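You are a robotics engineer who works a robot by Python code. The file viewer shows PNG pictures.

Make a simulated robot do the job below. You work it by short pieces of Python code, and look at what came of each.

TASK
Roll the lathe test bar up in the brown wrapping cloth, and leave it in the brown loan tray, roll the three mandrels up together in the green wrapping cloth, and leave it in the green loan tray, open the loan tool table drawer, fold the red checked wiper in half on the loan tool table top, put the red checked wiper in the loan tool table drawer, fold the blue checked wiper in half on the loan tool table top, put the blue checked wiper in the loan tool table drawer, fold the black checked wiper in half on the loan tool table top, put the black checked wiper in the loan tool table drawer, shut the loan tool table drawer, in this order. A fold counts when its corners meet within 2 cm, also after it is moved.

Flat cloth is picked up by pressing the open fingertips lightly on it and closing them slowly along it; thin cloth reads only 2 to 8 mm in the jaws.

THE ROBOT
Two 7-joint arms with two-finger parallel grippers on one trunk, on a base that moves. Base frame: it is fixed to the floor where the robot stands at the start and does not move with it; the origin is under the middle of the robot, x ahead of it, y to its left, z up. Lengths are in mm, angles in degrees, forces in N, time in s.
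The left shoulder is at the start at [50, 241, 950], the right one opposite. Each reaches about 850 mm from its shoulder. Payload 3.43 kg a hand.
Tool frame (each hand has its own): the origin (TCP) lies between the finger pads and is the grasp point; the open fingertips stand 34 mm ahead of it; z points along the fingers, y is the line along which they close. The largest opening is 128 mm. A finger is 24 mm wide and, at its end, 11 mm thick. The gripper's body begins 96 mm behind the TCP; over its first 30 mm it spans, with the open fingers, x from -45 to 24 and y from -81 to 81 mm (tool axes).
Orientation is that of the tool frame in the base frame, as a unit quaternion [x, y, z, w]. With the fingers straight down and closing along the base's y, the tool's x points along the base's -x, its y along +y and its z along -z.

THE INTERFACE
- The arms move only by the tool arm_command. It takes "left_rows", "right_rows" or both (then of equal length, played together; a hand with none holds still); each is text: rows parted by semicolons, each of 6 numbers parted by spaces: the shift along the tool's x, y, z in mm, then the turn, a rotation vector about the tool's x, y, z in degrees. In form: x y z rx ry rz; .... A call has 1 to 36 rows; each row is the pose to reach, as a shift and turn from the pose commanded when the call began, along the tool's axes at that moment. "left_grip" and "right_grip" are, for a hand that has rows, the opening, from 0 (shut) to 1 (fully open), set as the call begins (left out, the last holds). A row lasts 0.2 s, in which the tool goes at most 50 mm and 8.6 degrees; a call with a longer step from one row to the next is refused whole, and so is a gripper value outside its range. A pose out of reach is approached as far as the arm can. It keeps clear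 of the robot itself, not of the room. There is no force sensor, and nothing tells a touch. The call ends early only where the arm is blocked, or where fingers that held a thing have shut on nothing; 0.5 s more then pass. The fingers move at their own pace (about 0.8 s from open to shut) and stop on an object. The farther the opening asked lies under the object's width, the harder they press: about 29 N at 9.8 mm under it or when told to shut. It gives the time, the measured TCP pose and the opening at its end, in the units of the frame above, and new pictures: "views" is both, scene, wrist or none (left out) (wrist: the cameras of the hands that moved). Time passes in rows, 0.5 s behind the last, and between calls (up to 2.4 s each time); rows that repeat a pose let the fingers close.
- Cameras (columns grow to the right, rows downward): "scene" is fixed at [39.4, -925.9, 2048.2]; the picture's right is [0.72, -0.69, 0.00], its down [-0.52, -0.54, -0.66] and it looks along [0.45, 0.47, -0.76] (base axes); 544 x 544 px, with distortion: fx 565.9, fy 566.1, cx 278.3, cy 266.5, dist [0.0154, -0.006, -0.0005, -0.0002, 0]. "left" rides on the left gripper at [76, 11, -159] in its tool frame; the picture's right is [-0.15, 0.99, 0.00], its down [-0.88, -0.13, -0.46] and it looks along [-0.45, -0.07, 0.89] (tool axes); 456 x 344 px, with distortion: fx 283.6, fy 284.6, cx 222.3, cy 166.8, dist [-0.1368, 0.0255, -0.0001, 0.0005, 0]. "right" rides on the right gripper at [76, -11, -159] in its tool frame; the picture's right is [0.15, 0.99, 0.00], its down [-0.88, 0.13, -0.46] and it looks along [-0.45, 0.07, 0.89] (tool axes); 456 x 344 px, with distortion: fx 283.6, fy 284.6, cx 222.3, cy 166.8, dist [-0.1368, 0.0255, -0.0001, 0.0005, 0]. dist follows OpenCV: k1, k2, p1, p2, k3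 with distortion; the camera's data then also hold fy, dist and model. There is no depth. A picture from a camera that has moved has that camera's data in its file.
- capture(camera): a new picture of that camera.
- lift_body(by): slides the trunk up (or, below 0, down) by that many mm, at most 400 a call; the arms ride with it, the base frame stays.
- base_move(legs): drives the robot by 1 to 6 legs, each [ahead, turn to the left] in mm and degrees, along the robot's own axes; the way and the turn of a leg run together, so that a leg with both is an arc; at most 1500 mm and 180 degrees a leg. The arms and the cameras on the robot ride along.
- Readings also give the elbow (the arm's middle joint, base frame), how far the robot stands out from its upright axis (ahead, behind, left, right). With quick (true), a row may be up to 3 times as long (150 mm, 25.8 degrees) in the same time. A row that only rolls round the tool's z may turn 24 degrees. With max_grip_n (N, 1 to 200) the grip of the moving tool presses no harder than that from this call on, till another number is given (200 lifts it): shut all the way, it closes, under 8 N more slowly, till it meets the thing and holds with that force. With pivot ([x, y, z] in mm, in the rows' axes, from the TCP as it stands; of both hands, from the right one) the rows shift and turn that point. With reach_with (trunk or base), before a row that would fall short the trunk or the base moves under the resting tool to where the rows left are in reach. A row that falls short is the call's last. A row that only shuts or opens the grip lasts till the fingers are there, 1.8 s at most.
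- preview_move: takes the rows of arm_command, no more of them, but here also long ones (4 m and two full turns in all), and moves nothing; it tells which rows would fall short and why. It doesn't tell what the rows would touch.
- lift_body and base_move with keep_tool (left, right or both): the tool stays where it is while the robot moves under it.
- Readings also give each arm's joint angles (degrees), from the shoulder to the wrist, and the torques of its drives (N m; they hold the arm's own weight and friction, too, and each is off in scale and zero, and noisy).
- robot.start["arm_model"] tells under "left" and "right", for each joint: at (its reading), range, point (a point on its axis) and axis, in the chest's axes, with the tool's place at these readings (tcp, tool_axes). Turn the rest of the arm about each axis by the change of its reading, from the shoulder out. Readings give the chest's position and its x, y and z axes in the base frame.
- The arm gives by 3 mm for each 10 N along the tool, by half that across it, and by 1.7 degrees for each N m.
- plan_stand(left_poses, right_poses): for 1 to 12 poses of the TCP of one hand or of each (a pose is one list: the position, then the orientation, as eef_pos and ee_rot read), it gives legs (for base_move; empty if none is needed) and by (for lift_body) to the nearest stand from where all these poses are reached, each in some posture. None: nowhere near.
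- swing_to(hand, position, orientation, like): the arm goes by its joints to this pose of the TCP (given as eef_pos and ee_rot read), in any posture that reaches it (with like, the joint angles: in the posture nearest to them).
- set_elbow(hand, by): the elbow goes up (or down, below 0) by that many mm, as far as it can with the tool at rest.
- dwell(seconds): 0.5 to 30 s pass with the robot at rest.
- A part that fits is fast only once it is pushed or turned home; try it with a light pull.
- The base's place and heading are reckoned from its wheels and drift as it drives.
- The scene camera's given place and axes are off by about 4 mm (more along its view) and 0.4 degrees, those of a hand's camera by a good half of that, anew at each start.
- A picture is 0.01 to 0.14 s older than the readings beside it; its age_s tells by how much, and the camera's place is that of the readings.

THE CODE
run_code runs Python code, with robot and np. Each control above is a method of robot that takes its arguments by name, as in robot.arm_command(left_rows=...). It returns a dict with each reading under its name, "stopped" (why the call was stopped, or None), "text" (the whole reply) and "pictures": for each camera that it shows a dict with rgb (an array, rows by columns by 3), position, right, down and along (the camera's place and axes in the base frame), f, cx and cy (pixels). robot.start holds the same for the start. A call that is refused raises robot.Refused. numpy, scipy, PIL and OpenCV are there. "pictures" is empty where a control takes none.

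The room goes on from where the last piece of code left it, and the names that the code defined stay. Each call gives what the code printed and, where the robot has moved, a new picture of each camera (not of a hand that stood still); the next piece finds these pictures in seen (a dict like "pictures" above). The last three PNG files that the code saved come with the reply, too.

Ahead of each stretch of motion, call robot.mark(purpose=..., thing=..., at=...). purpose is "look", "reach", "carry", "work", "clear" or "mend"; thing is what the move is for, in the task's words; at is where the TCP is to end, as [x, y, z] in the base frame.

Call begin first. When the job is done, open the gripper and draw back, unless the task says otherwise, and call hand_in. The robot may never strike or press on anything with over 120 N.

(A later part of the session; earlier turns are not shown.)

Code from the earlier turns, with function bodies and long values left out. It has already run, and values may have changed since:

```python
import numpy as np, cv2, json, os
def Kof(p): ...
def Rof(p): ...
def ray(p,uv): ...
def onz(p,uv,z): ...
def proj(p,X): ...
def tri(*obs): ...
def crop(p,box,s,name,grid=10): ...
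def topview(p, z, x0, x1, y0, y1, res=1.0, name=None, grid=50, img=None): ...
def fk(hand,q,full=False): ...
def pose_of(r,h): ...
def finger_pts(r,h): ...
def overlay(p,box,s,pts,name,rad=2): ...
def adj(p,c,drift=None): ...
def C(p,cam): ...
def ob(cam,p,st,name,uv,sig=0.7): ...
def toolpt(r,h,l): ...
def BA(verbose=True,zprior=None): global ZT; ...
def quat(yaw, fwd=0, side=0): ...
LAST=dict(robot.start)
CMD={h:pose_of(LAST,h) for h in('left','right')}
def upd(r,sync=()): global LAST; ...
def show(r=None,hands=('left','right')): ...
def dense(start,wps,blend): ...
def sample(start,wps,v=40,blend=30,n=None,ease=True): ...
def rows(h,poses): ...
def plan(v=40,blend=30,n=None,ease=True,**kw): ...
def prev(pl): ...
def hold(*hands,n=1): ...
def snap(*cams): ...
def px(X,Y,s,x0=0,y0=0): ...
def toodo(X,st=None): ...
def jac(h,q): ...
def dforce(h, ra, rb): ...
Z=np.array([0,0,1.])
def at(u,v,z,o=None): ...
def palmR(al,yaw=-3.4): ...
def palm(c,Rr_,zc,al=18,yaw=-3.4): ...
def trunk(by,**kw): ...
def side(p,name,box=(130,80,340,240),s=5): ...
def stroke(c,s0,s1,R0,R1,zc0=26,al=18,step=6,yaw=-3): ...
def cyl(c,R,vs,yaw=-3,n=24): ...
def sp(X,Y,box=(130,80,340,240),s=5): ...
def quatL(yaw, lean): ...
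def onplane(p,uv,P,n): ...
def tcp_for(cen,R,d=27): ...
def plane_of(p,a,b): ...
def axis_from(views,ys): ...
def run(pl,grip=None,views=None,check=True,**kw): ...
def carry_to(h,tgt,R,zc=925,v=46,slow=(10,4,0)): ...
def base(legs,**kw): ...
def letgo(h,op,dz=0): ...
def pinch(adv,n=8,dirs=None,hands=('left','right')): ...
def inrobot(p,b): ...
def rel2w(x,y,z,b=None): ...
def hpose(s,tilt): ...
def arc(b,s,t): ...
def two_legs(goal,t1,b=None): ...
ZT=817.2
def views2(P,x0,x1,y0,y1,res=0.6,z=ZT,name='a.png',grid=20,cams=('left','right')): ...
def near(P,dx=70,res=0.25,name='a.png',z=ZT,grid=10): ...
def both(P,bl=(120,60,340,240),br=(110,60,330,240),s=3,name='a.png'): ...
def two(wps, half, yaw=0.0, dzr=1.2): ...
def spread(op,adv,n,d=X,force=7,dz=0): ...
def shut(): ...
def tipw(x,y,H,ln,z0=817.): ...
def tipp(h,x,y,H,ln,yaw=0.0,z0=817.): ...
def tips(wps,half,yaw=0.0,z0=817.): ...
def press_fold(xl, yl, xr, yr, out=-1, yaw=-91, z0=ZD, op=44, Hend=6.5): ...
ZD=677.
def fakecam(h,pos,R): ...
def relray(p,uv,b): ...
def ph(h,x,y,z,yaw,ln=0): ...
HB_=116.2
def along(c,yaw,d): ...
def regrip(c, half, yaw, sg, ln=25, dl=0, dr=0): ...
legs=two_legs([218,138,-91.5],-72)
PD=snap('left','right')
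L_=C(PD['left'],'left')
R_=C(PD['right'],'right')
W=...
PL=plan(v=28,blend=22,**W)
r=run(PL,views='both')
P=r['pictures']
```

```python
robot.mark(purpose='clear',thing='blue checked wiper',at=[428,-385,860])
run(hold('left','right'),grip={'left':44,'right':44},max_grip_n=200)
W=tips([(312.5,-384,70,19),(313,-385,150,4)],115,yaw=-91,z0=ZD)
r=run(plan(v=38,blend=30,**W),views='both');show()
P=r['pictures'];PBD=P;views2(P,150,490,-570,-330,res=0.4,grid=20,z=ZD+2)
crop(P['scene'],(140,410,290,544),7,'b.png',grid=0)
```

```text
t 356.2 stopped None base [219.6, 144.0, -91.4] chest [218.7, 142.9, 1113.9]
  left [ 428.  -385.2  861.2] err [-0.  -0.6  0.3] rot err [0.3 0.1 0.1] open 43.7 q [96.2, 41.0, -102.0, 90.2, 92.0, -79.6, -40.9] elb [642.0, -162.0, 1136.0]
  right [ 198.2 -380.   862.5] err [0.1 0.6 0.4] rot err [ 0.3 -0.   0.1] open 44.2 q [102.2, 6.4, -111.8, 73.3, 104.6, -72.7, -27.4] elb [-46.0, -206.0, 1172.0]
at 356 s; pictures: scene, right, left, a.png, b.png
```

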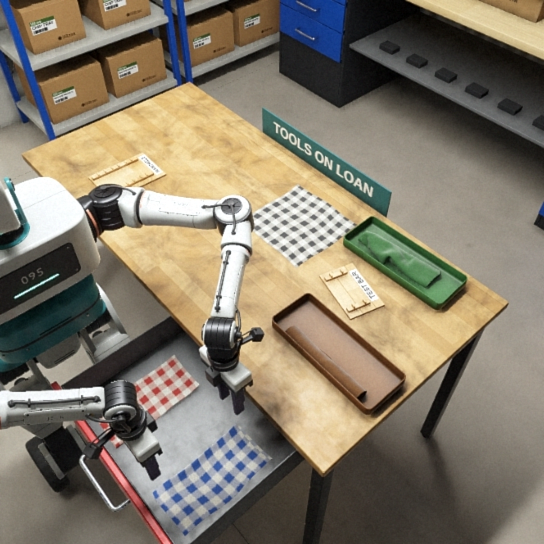

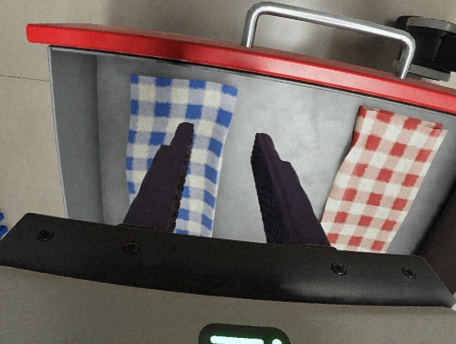

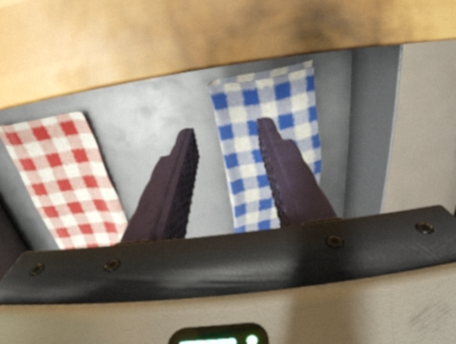

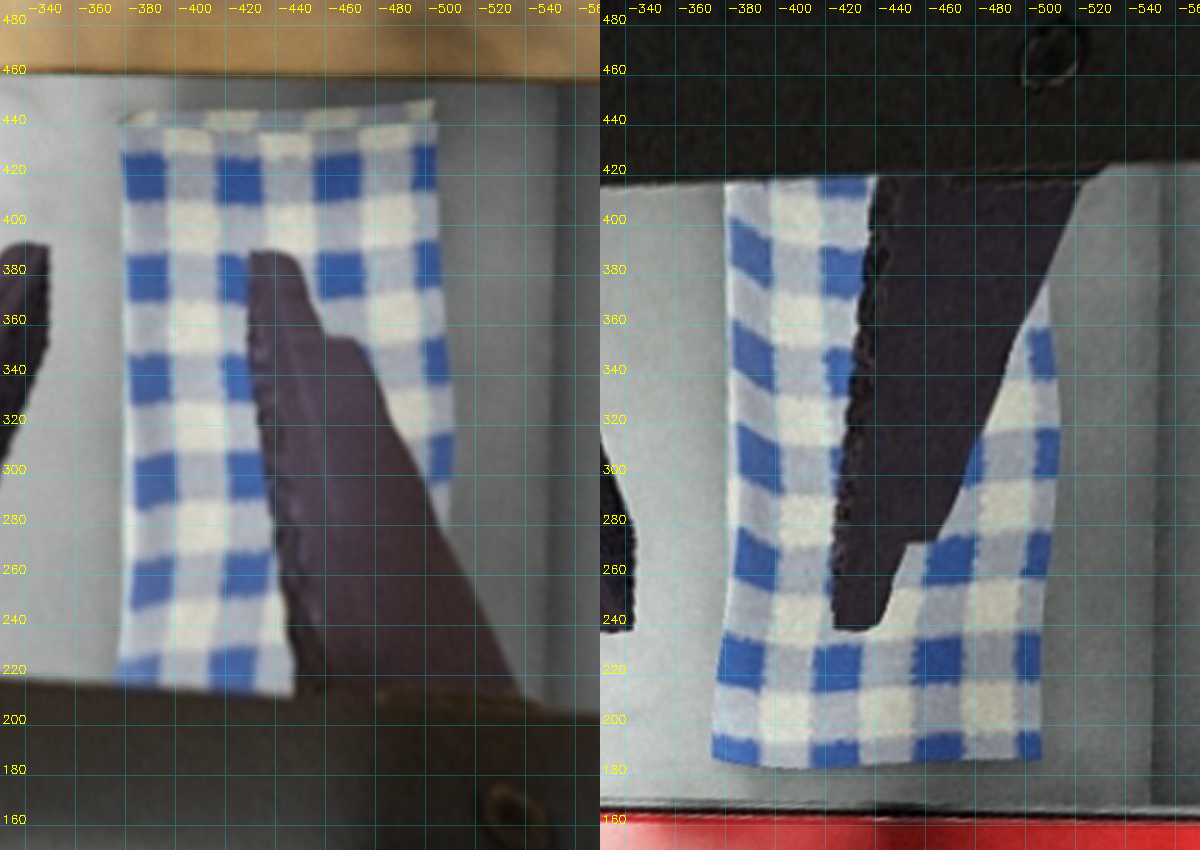

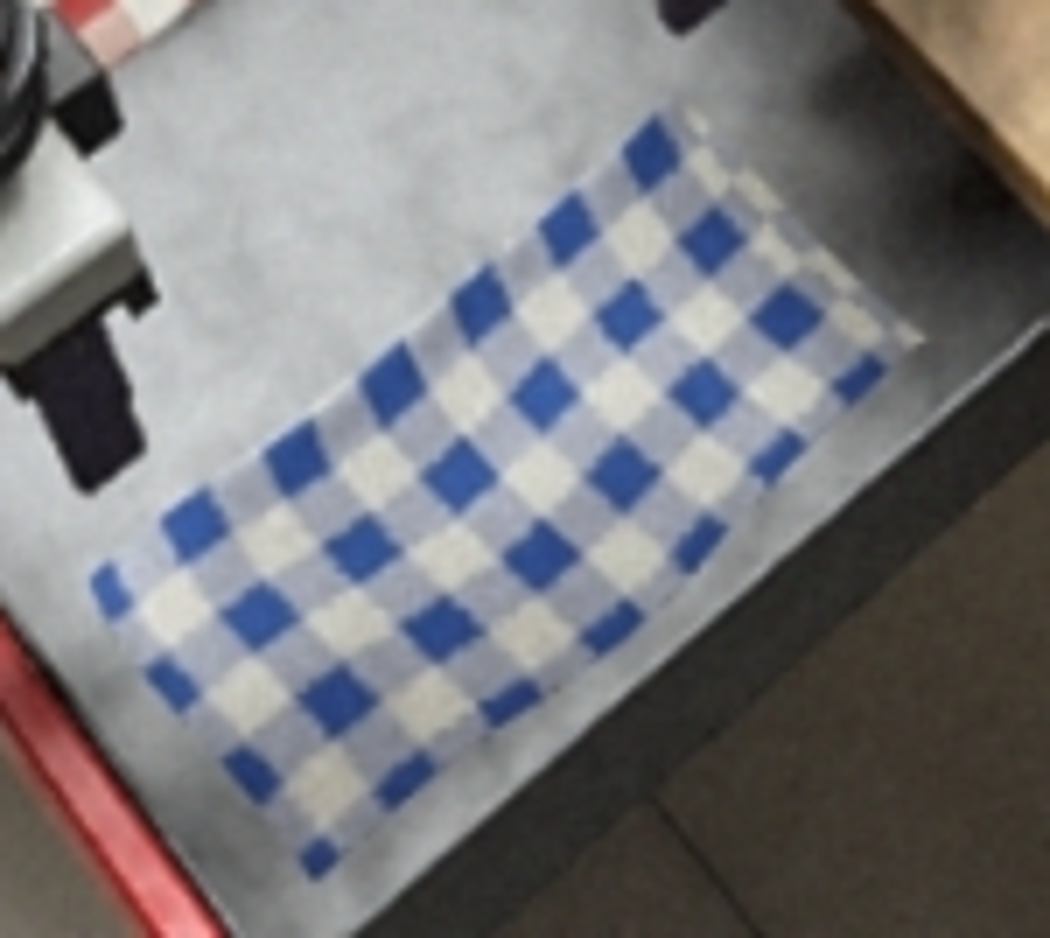

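```python
hd=LAST['robot x, y, heading'][2]
robot.mark(purpose='reach',thing='black checked wiper',at=[855,60,853])
a=rel2w(512,-47,0);b=rel2w(572,-271,0)
pl=plan(v=42,blend=40,left=[tipp('left',415,-385,80,0,hd),tipp('left',a[0],a[1],112,0,hd+15)],right=[tipp('right',185,-380,80,0,hd),tipp('right',b[0],b[1],112,0,hd+15)])
run(pl);show()
legs=two_legs([318,240,-15],52);print(legs,arc(LAST['robot x, y, heading'],*legs[0]))
b0=LAST['robot x, y, heading']
for k in range(1,11):
    for bb in (arc(b0,legs[0][0]*k/10,legs[0][1]*k/10),arc(arc(b0,*legs[0]),legs[1][0]*k/10,legs[1][1]*k/10)):
        cs=np.array([rel2w(x,y,0,list(bb)) for x in (-170,89) for y in (-190,190)]);print(bb.round(),int(cs[:,0].max()),int(cs[:,1].min()),end=' | ')
    print()
```

```text
t 358.5 stopped None base [219.6, 143.9, -91.4] chest [218.9, 143.0, 1113.5]
  left [ 160.6 -367.   962.8] err [ 0.5 -0.3 -0.2] rot err [ 0.3 -0.2  0.1] open 43.7 q [103.3, -2.9, -95.1, 58.6, 104.5, -92.3, -13.9] elb [415.9, -212.0, 1183.0]
  right [ -65.7 -420.8  963.9] err [-0.4  0.4 -0.3] rot err [ 0.1 -0.1  0.1] open 44.2 q [110.1, 35.2, -109.7, 67.8, 108.1, -89.3, -75.3] elb [-192.0, -149.0, 1198.0]
[[-218.4, 52.0], [211.0, 24.4]] [131.8 335.7 -39.4]
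[219. 166. -86.] 414 64 | [148. 323. -37.] 333 117 | 
[217. 187. -81.] 418 69 | [165. 310. -35.] 346 103 | 
[212. 209. -76.] 418 75 | [183. 299. -32.] 359 90 | 
[206. 230. -71.] 414 82 | [201. 288. -30.] 372 78 | 
[198. 250. -65.] 407 89 | [220. 278. -27.] 385 68 | 
[188. 269. -60.] 396 97 | [239. 269. -25.] 399 58 | 
[176. 288. -55.] 382 105 | [258. 260. -22.] 412 50 | 
[163. 305. -50.] 365 114 | [278. 253. -20.] 426 43 | 
[148. 321. -45.] 344 123 | [298. 246. -17.] 439 37 | 
[132. 336. -39.] 321 132 | [318. 240. -15.] 453 33 |
at 358 s; pictures: scene, right, left
```

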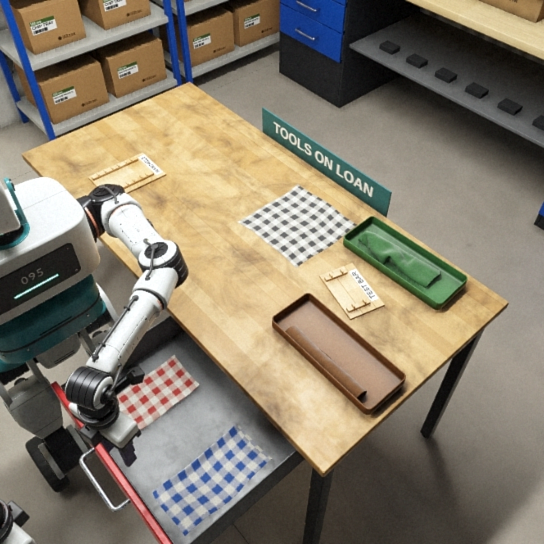

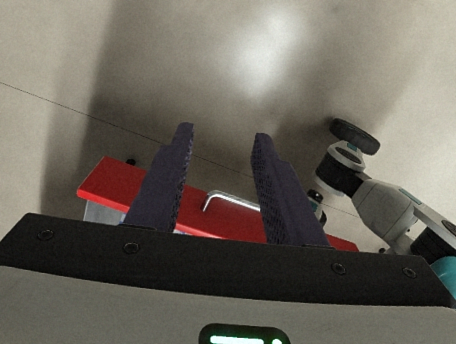

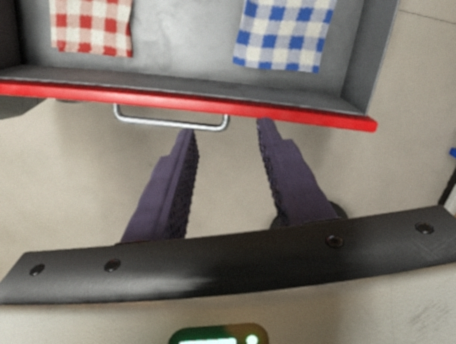

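```python
r=base(legs);print(r['text'][-200:])
PW=snap('left','right');views2(PW,720,1120,-240,120,res=0.5,grid=20)
```

```text
t 362.8 stopped None base [316.8, 239.5, -15.5] chest [313.0, 237.6, 1113.5]
  left [792.8  54.6 963.1] err [0. 0. 0.] rot err [0. 0. 0.] open 43.7 q [103.3, -2.9, -94.9, 58.6, 104.3, -92.3, -13.9] elb [706.0, 341.0, 1183.0]
  right [ 788.7 -177.1  964. ] err [0. 0. 0.] rot err [0. 0. 0.] open 44.2 q [110.1, 35.2, -109.5, 68.0, 107.9, -89.4, -75.0] elb [494.0, -233.0, 1198.0]
eading: [316.8, 239.5, -15.5]
stands out: [640.0, 280.0, 290.0, 470.0]
chest position: [313.0, 237.6, 1113.5]
chest axes: [[0.9633, -0.2686, -0.0002], [0.2686, 0.9633, -0.0001], [0.0002, 0.0001, 1.0]]
at 363 s; pictures: scene, right, left, a.png
```

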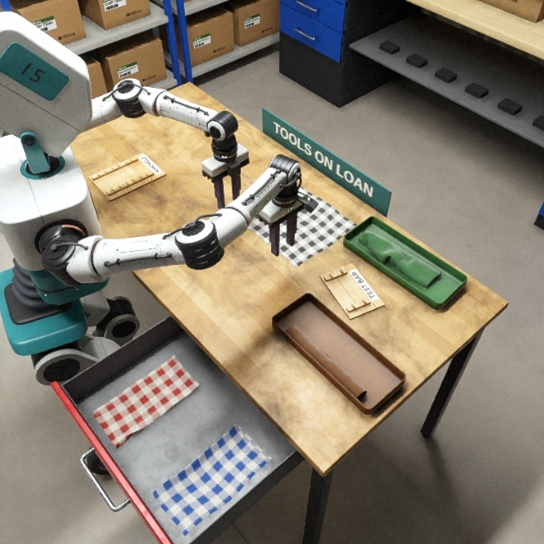

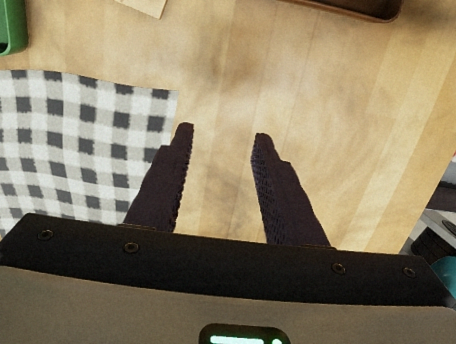

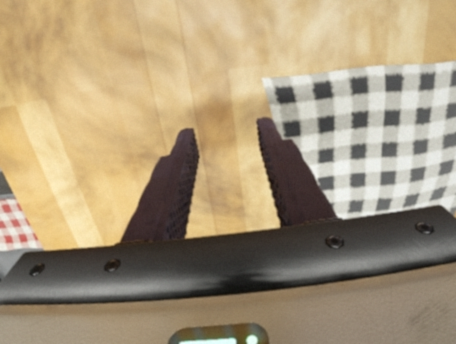

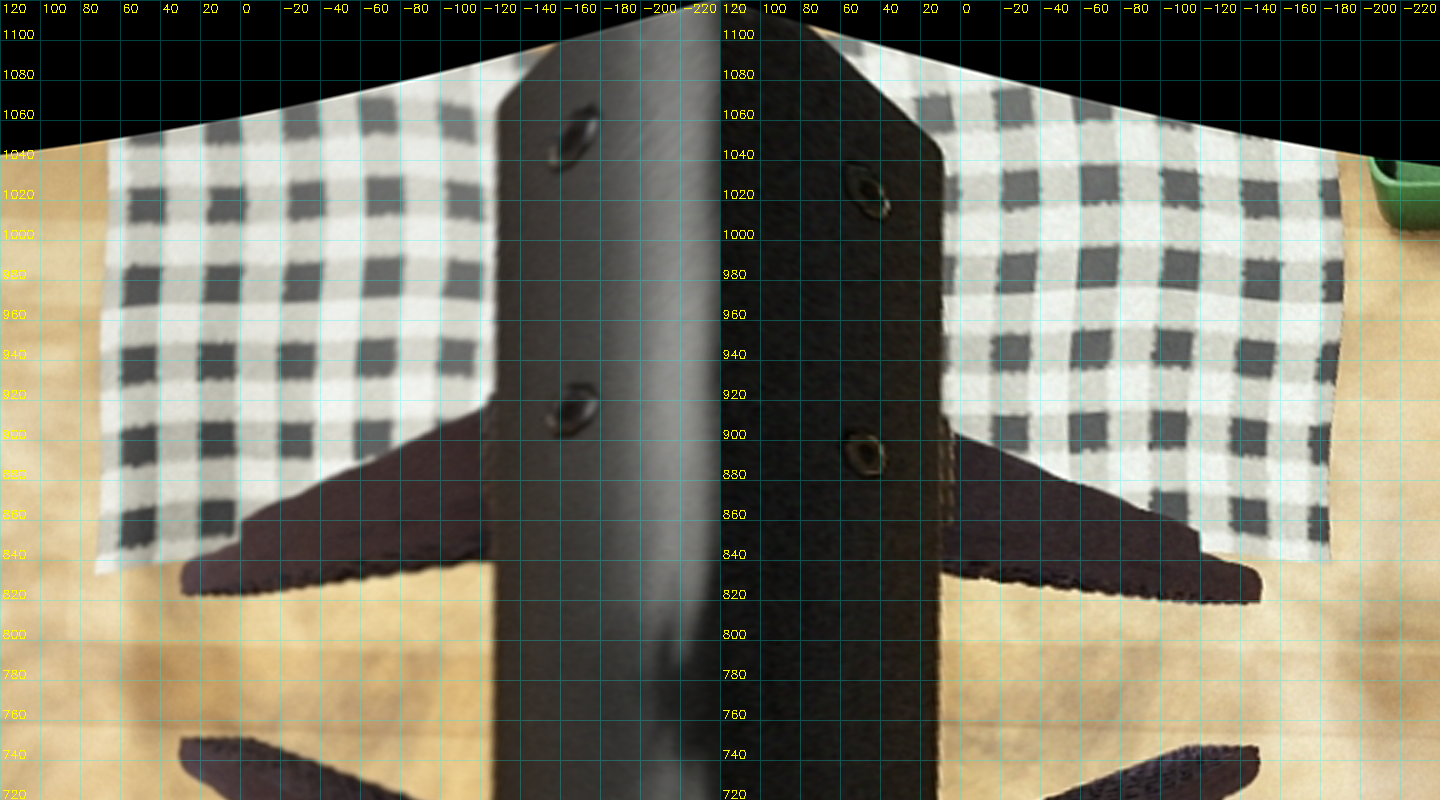

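```python
robot.mark(purpose='reach',thing='black checked wiper',at=[840,52,855])
r=run(plan(v=36,blend=25,left=[ph('left',834,52,895,0,-2),ph('left',840,52,862,0,-3)],right=[ph('right',836,-168,895,0,-2),ph('right',843,-166,862,0,-3)]));R0=LAST
r=run(plan(n=2,left=[ph('left',840,52,854,0,-3)],right=[ph('right',843,-166,854.3,0,-3)]),check=False,views='wrist');show()
print(dforce('left',R0,LAST),dforce('right',R0,LAST))
PL=plan(v=22,left=[ph('left',702,52,854,0,-3)],right=[ph('right',705,-166,854.3,0,-3)]);prev(PL)
```

```text
t 365.0 stopped None base [317.3, 239.3, -15.5] chest [312.7, 237.5, 1113.8]
  left [840.8  52.2 856.2] err [0.8 0.2 2.2] rot err [-0.  -0.2 -0.3] open 43.6 q [90.3, -8.9, -97.3, 39.0, 98.4, -86.9, -27.2] elb [700.0, 310.0, 1113.0]
  right [ 843.7 -165.8  857.8] err [0.7 0.2 2.3] rot err [-0.2 -0.4 -0.2] open 44.2 q [95.4, 20.6, -110.5, 44.2, 107.2, -83.5, -84.1] elb [557.0, -176.0, 1134.9]
[-0.3  0.7  3.2] [ 1.  -0.9  3.8]
8 rows: every row is in reach
at 365 s; pictures: scene, right, left
```

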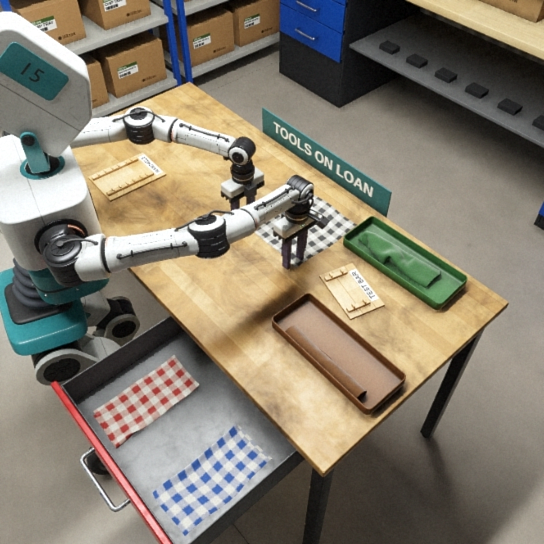

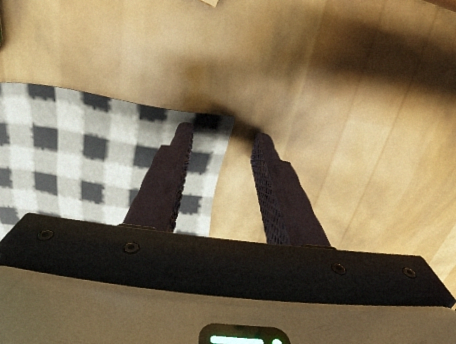

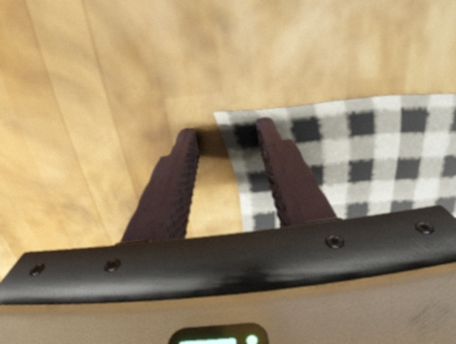

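```python
robot.mark(purpose='work',thing='black checked wiper',at=[702,52,854])
r=run(PL,views='wrist');show();P=r['pictures'];near(P,dx=150,res=0.45,grid=20)
```

```text
t 366.9 stopped None base [317.3, 239.3, -15.5] chest [312.9, 237.6, 1113.3]
  left [703.1  52.  855.8] err [1.1 0.  1.8] rot err [-0.  -0.6 -0.2] open 43.9 q [94.1, -0.9, -99.1, 78.9, 98.3, -81.6, 4.0] elb [717.0, 350.0, 1132.0]
  right [ 705.9 -165.4  857.6] err [0.9 0.6 2.1] rot err [-0.1 -0.7  0. ] open 44.5 q [104.6, 48.2, -114.3, 93.3, 100.1, -78.5, -63.8] elb [445.0, -277.0, 1161.0]
at 367 s; pictures: scene, right, left, a.png
```

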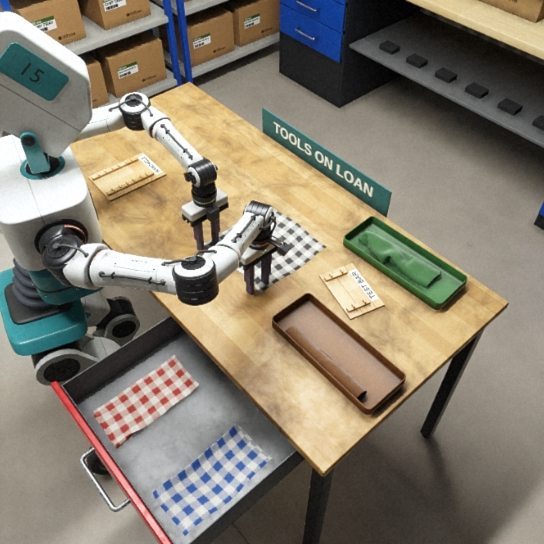

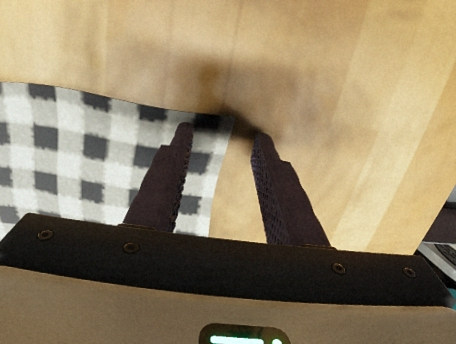

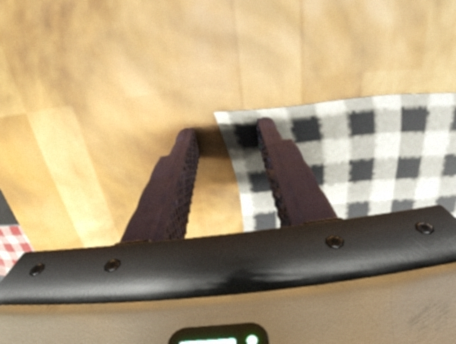

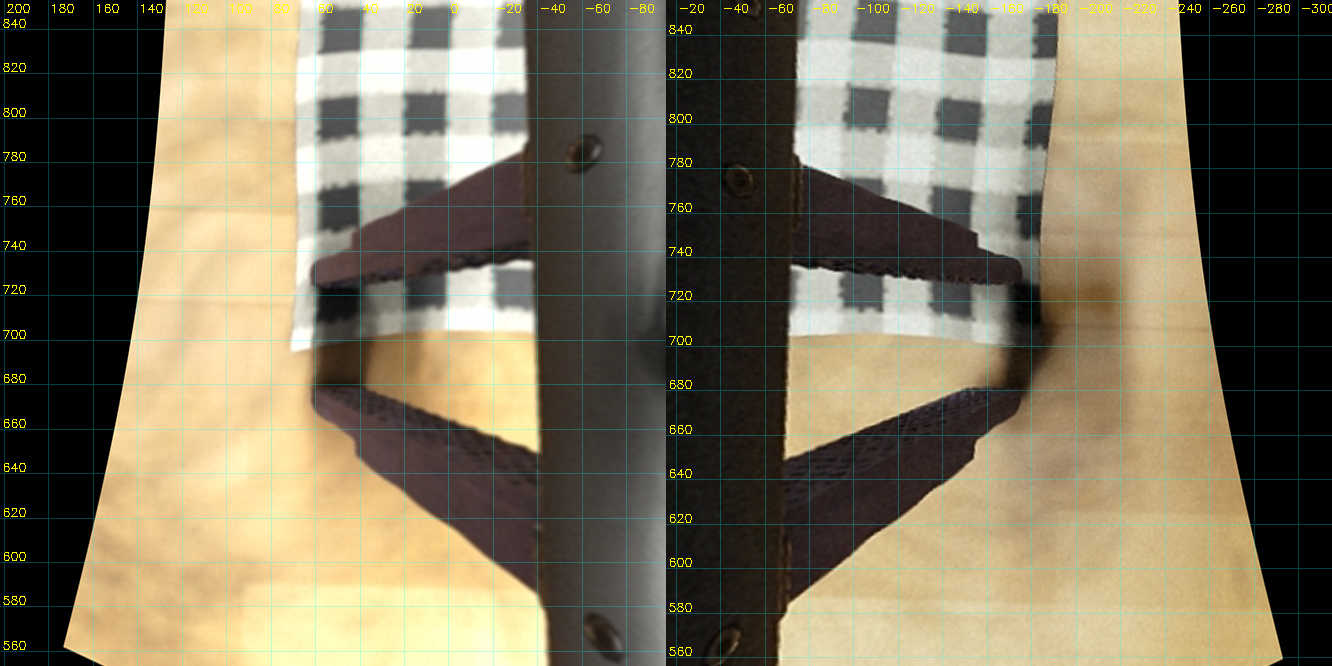

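```python
robot.mark(purpose='reach',thing='black checked wiper',at=[829,53,853])
r=run(plan(v=32,blend=20,left=[ph('left',708,52,878,0,-3),ph('left',822,53,880,0),ph('left',829.5,53,860,0)],right=[ph('right',711,-167,878,0,-3),ph('right',822,-177,880,0),ph('right',829,-177,860,0)]),views='wrist');show()
P=r['pictures'];views2(P,680,990,-230,110,res=0.5,grid=20)
```

```text
t 369.0 stopped None base [317.3, 239.3, -15.5] chest [313.3, 237.3, 1113.1]
  left [829.7  52.9 860.4] err [ 0.2 -0.1  0.4] rot err [ 0.1  0.1 -0.2] open 43.7 q [92.4, -5.6, -99.2, 49.2, 98.1, -84.5, -20.3] elb [708.0, 326.0, 1123.0]
  right [ 829.6 -177.   861.6] err [0.6 0.  0.4] rot err [-0.2  0.  -0.2] open 44.2 q [97.7, 27.6, -110.8, 55.2, 105.6, -80.1, -80.5] elb [534.0, -206.0, 1144.0]
at 369 s; pictures: scene, right, left, a.png
```

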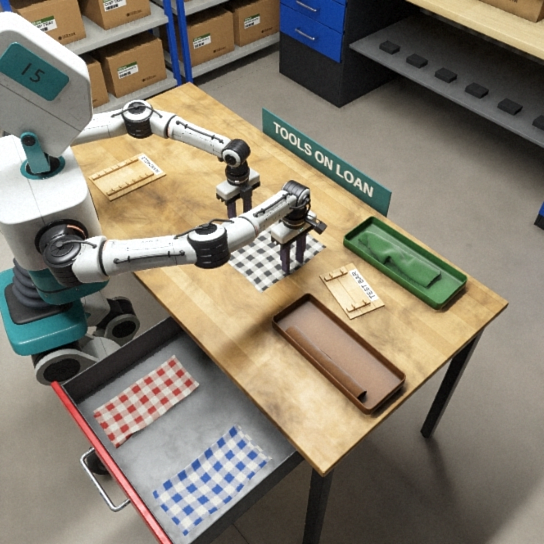

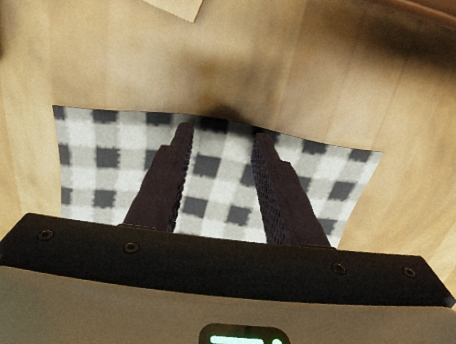

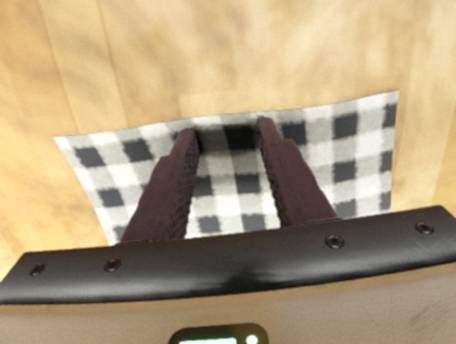

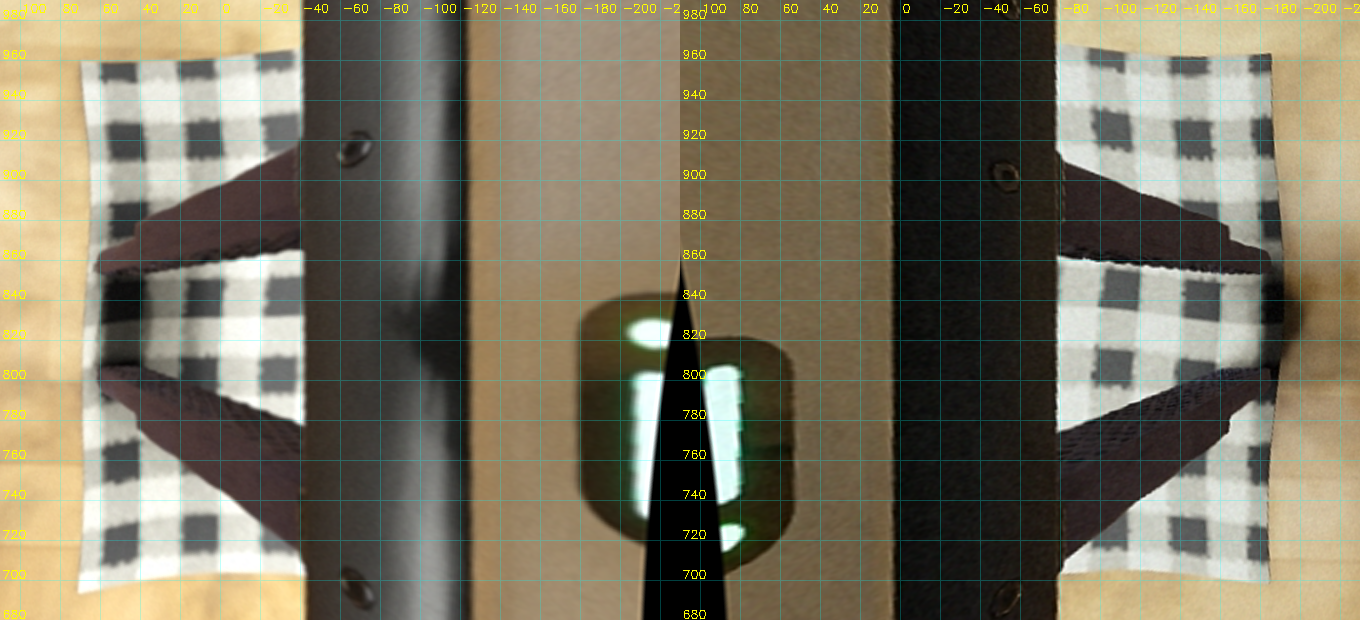

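```python
R0=LAST
run(plan(n=2,left=[ph('left',829,53.5,852.3,0)],right=[ph('right',828.5,-177,852.5,0)]),check=False)
print(dforce('left',R0,LAST),dforce('right',R0,LAST))
r=shut();show()
both(r['pictures'],(40,70,420,240),(40,70,420,240),s=2)
HK=115.2;YK=-61.8
W=tips([(831,YK,50,4),(875,YK,132,14),(863,YK,118,21),(818,YK,99,24),(750,YK,28,25),(738,YK,12,25)],HK,yaw=0)
prev(plan(v=26,blend=10,**W))
```

```text
[ 0.3 -0.   3.9] [-0.4 -0.7  5. ]
openings [2.9, 2.5] [2.5, 2.6] 373.1 374.0
t 374.0 stopped None base [317.3, 239.3, -15.5] chest [312.7, 237.7, 1113.2]
  left [828.1  53.  854.8] err [-0.9 -0.5  2.5] rot err [ 0.1 -0.2 -0.2] open 2.5 q [91.8, -5.4, -99.3, 49.9, 97.2, -84.0, -19.8] elb [708.0, 327.0, 1119.0]
  right [ 829.1 -176.7  856.5] err [0.6 0.3 2.8] rot err [-0.2 -0.3 -0.1] open 2.6 q [97.1, 27.9, -110.4, 55.7, 104.8, -79.4, -80.1] elb [534.0, -208.0, 1141.0]
15 rows: every row is in reach
at 374 s; pictures: scene, right, left, a.png
```

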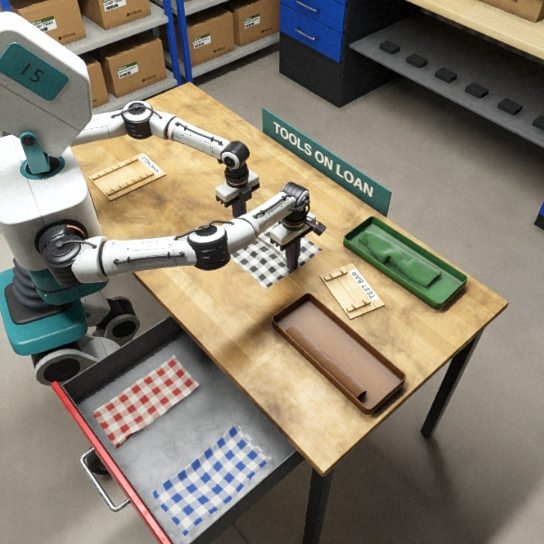

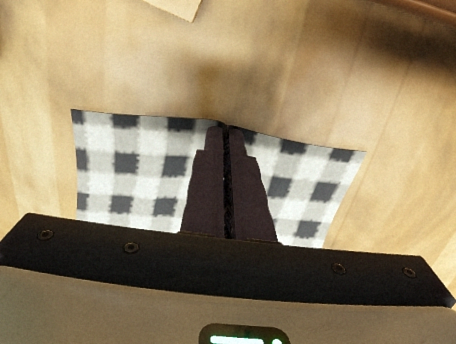

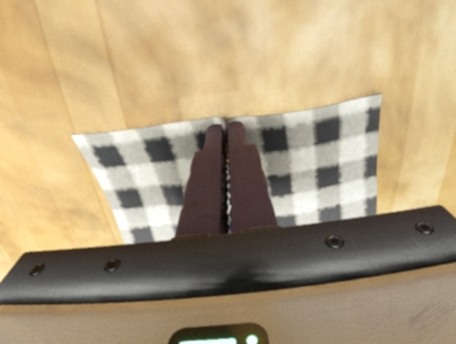

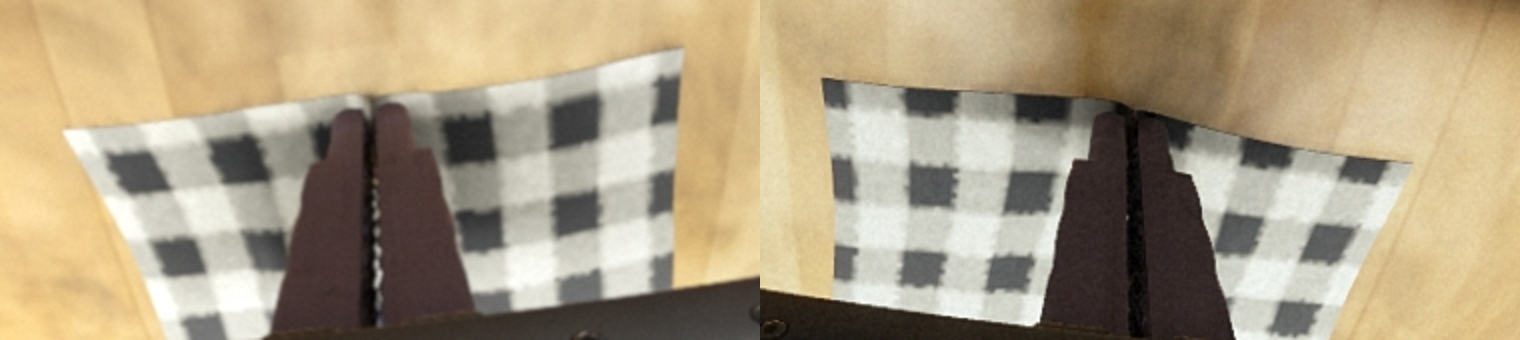

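```python
show()
robot.mark(purpose='work',thing='black checked wiper',at=[725,53,860])
W=tips([(832,YK,50,4),(868,YK,132,14)],HK,yaw=0)
r=run(plan(v=26,blend=30,**W),views='both');show()
both(r['pictures'],(130,40,330,240),(120,40,320,240),s=3,name='b.png')
```

```text
t 374.0 stopped None base [317.3, 239.3, -15.5] chest [312.7, 237.7, 1113.2]
  left [828.1  53.  854.8] err [-0.9 -0.5  2.5] rot err [ 0.1 -0.2 -0.2] open 2.5 q [91.8, -5.4, -99.3, 49.9, 97.2, -84.0, -19.8] elb [708.0, 327.0, 1119.0]
  right [ 829.1 -176.7  856.5] err [0.6 0.3 2.8] rot err [-0.2 -0.3 -0.1] open 2.6 q [97.1, 27.9, -110.4, 55.7, 104.8, -79.4, -80.1] elb [534.0, -208.0, 1141.0]
t 375.9 stopped None base [317.3, 239.3, -15.5] chest [313.4, 237.5, 1113.6]
  left [859.2  53.2 982.8] err [-0.6 -0.2  0.8] rot err [-0.2  0.  -0.1] open 2.5 q [106.1, -4.1, -98.2, 55.0, 95.0, -87.7, -16.2] elb [699.9, 336.0, 1196.0]
  right [ 860.9 -177.1  983.7] err [ 1.1 -0.1  0.5] rot err [ 0.   0.2 -0.2] open 2.5 q [109.0, 32.1, -106.9, 61.8, 104.2, -78.4, -77.6] elb [507.0, -221.0, 1196.9]
at 376 s; pictures: scene, right, left, b.png
```

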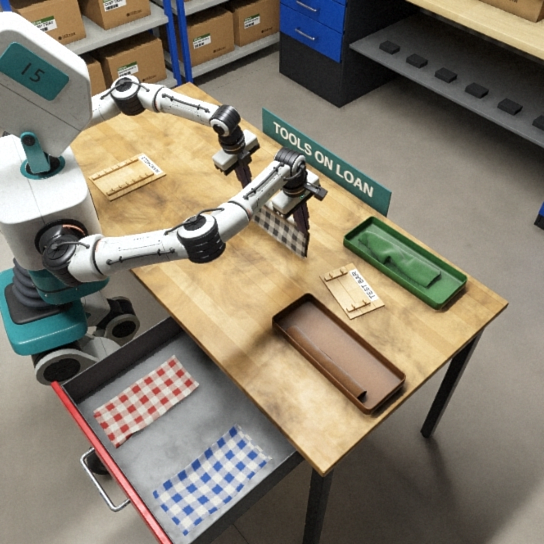

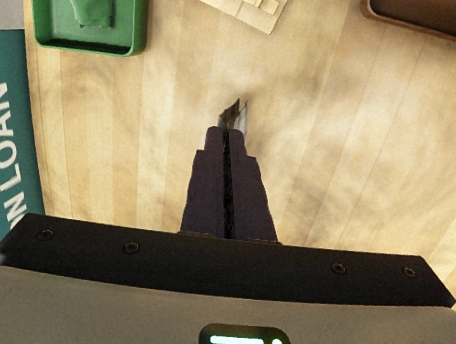

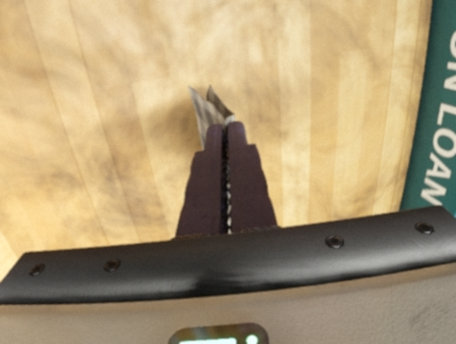

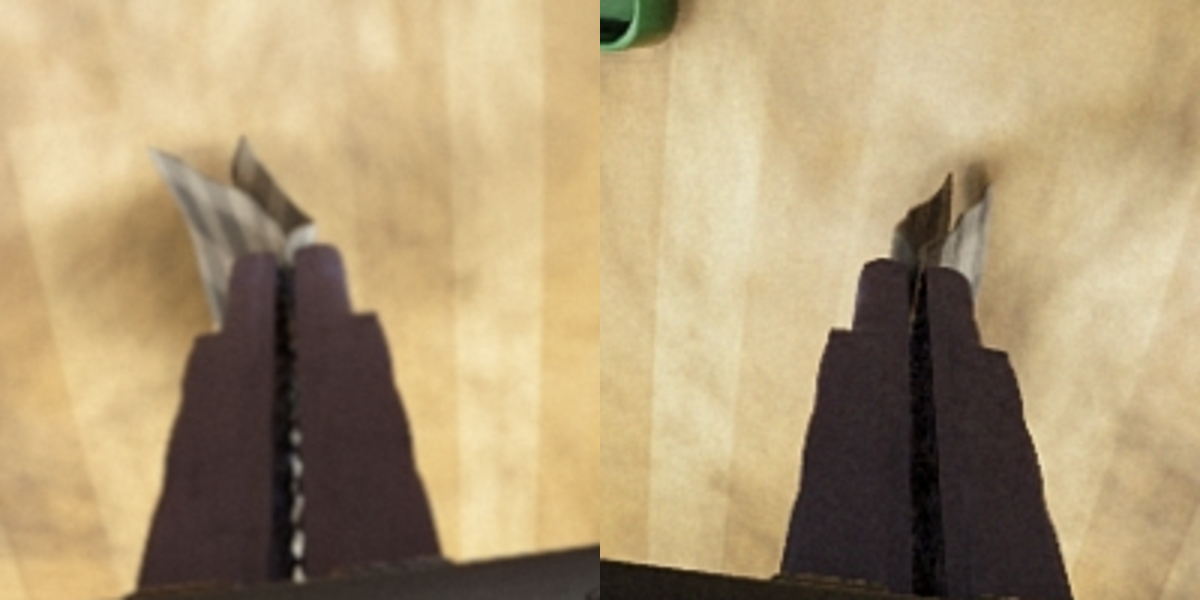

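```python
W=tips([(860,YK,119,22),(800,YK,103,24),(741,YK,30,23),(727,YK,12,23)],HK,yaw=0)
r=run(plan(v=24,blend=15,**W),views='both');show()
P=r['pictures'];views2(P,690,900,-230,110,res=0.45,grid=20,z=ZT+2)
both(P,(180,60,400,240),(60,60,280,240),s=3,name='b.png')
```

```text
t 380.3 stopped None base [317.3, 239.3, -15.5] chest [313.4, 237.3, 1112.6]
  left [713.2  53.1 859.8] err [-0.5 -0.3 -0.5] rot err [ 0.1  0.1 -0.1] open 2.5 q [102.8, -6.1, -108.2, 92.9, 80.8, -79.4, 25.9] elb [701.0, 326.0, 1175.0]
  right [ 713.5 -176.9  861.2] err [-0.2  0.1 -0.3] rot err [-0.1 -0.1  0.2] open 2.5 q [106.3, 65.4, -116.1, 113.8, 77.8, -57.8, -53.7] elb [360.0, -311.0, 1145.0]
at 380 s; pictures: scene, right, left, a.png, b.png
```

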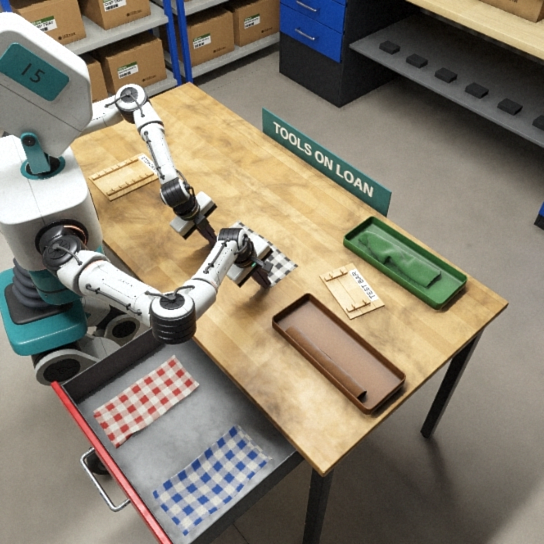

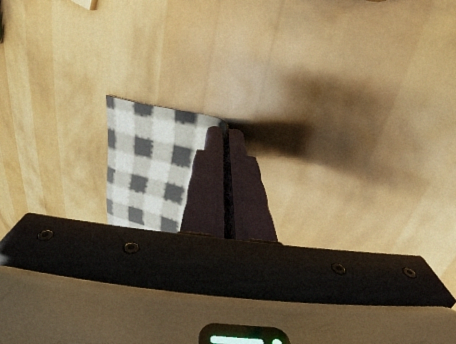

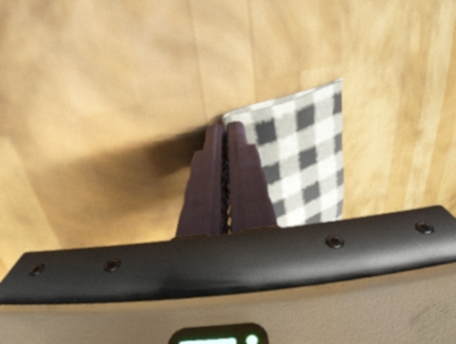

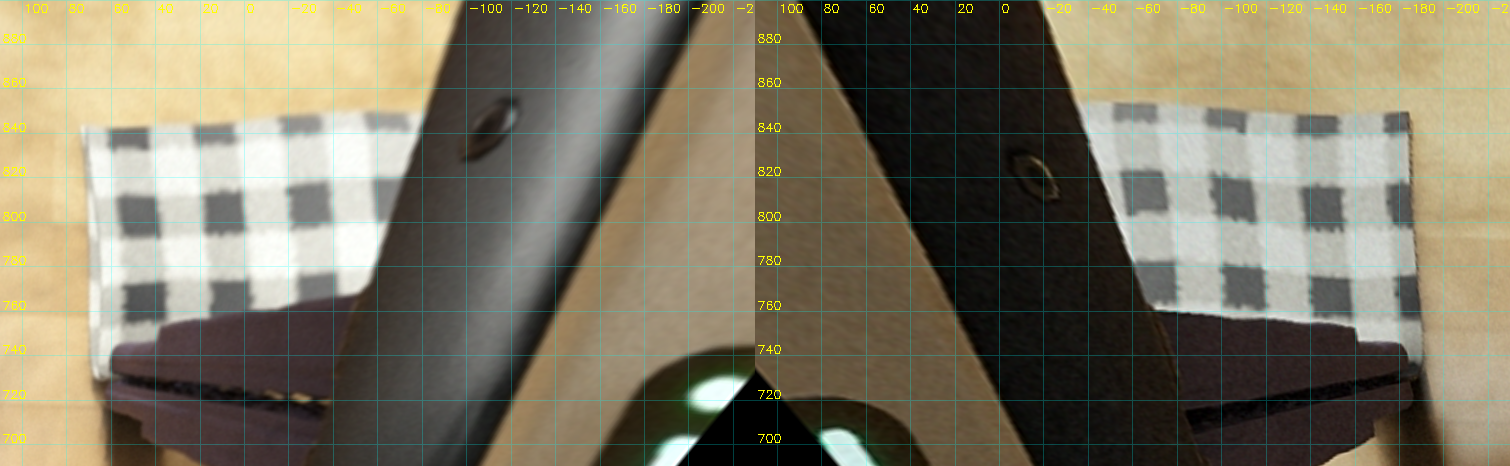

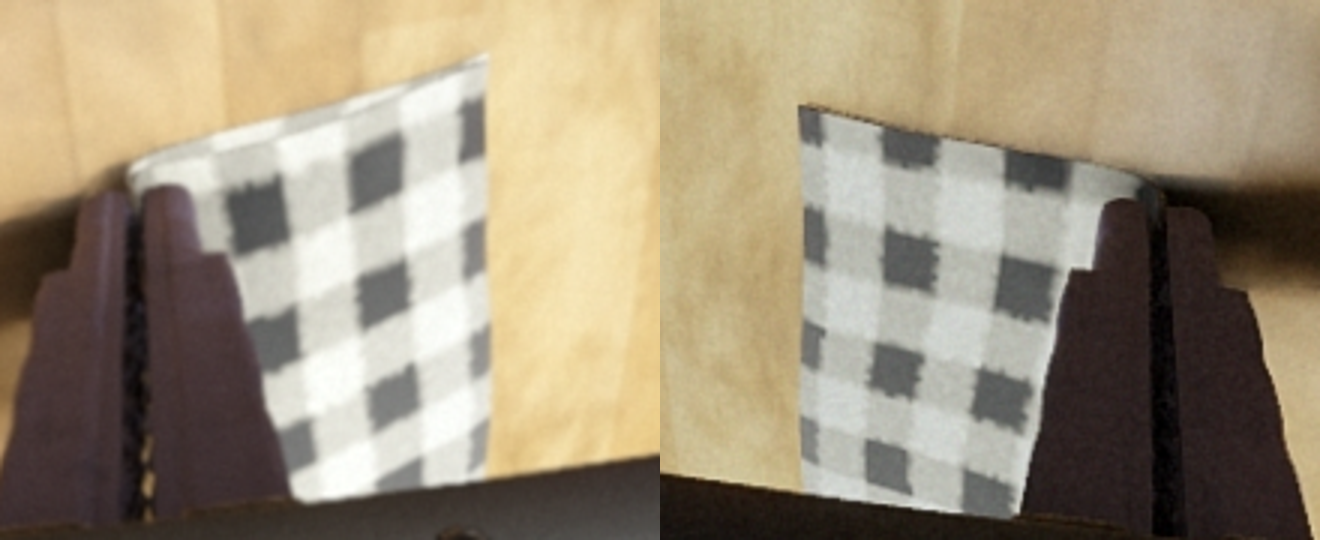

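```python
robot.mark(purpose='clear',thing='black checked wiper',at=[707,53,897])
pl={h:[(CMD[h][0]+Z*2.5,CMD[h][1])] for h in ('left','right')}
run(pl,grip={'left':34,'right':34},max_grip_n=200,check=False)
W=tips([(722,YK,28,22),(718,YK,48,19)],HK,yaw=0)
r=run(plan(v=24,blend=10,**W),views='both');show()
P=r['pictures'];views2(P,690,900,-230,110,res=0.45,grid=20,z=ZT+2)
crop(P['right'],(100,75,260,135),8,'b.png',grid=10)
crop(P['scene'],(240,230,320,300),12,'c.png',grid=0)
```

```text
t 382.1 stopped None base [317.3, 239.3, -15.5] chest [313.3, 237.3, 1113.4]
  left [706.2  53.  897.2] err [-0.7 -0.4  0.1] rot err [ 0.  -0.  -0.1] open 34.5 q [105.0, -4.0, -103.0, 92.4, 86.6, -82.3, 21.8] elb [703.0, 337.0, 1189.0]
  right [ 707.1 -177.4  898.3] err [ 0.2 -0.4 -0. ] rot err [ 0.3 -0.1 -0.1] open 34.5 q [111.8, 64.3, -115.0, 112.1, 86.7, -65.4, -57.2] elb [362.0, -308.0, 1162.0]
at 382 s; pictures: scene, right, left, a.png, b.png, c.png
```

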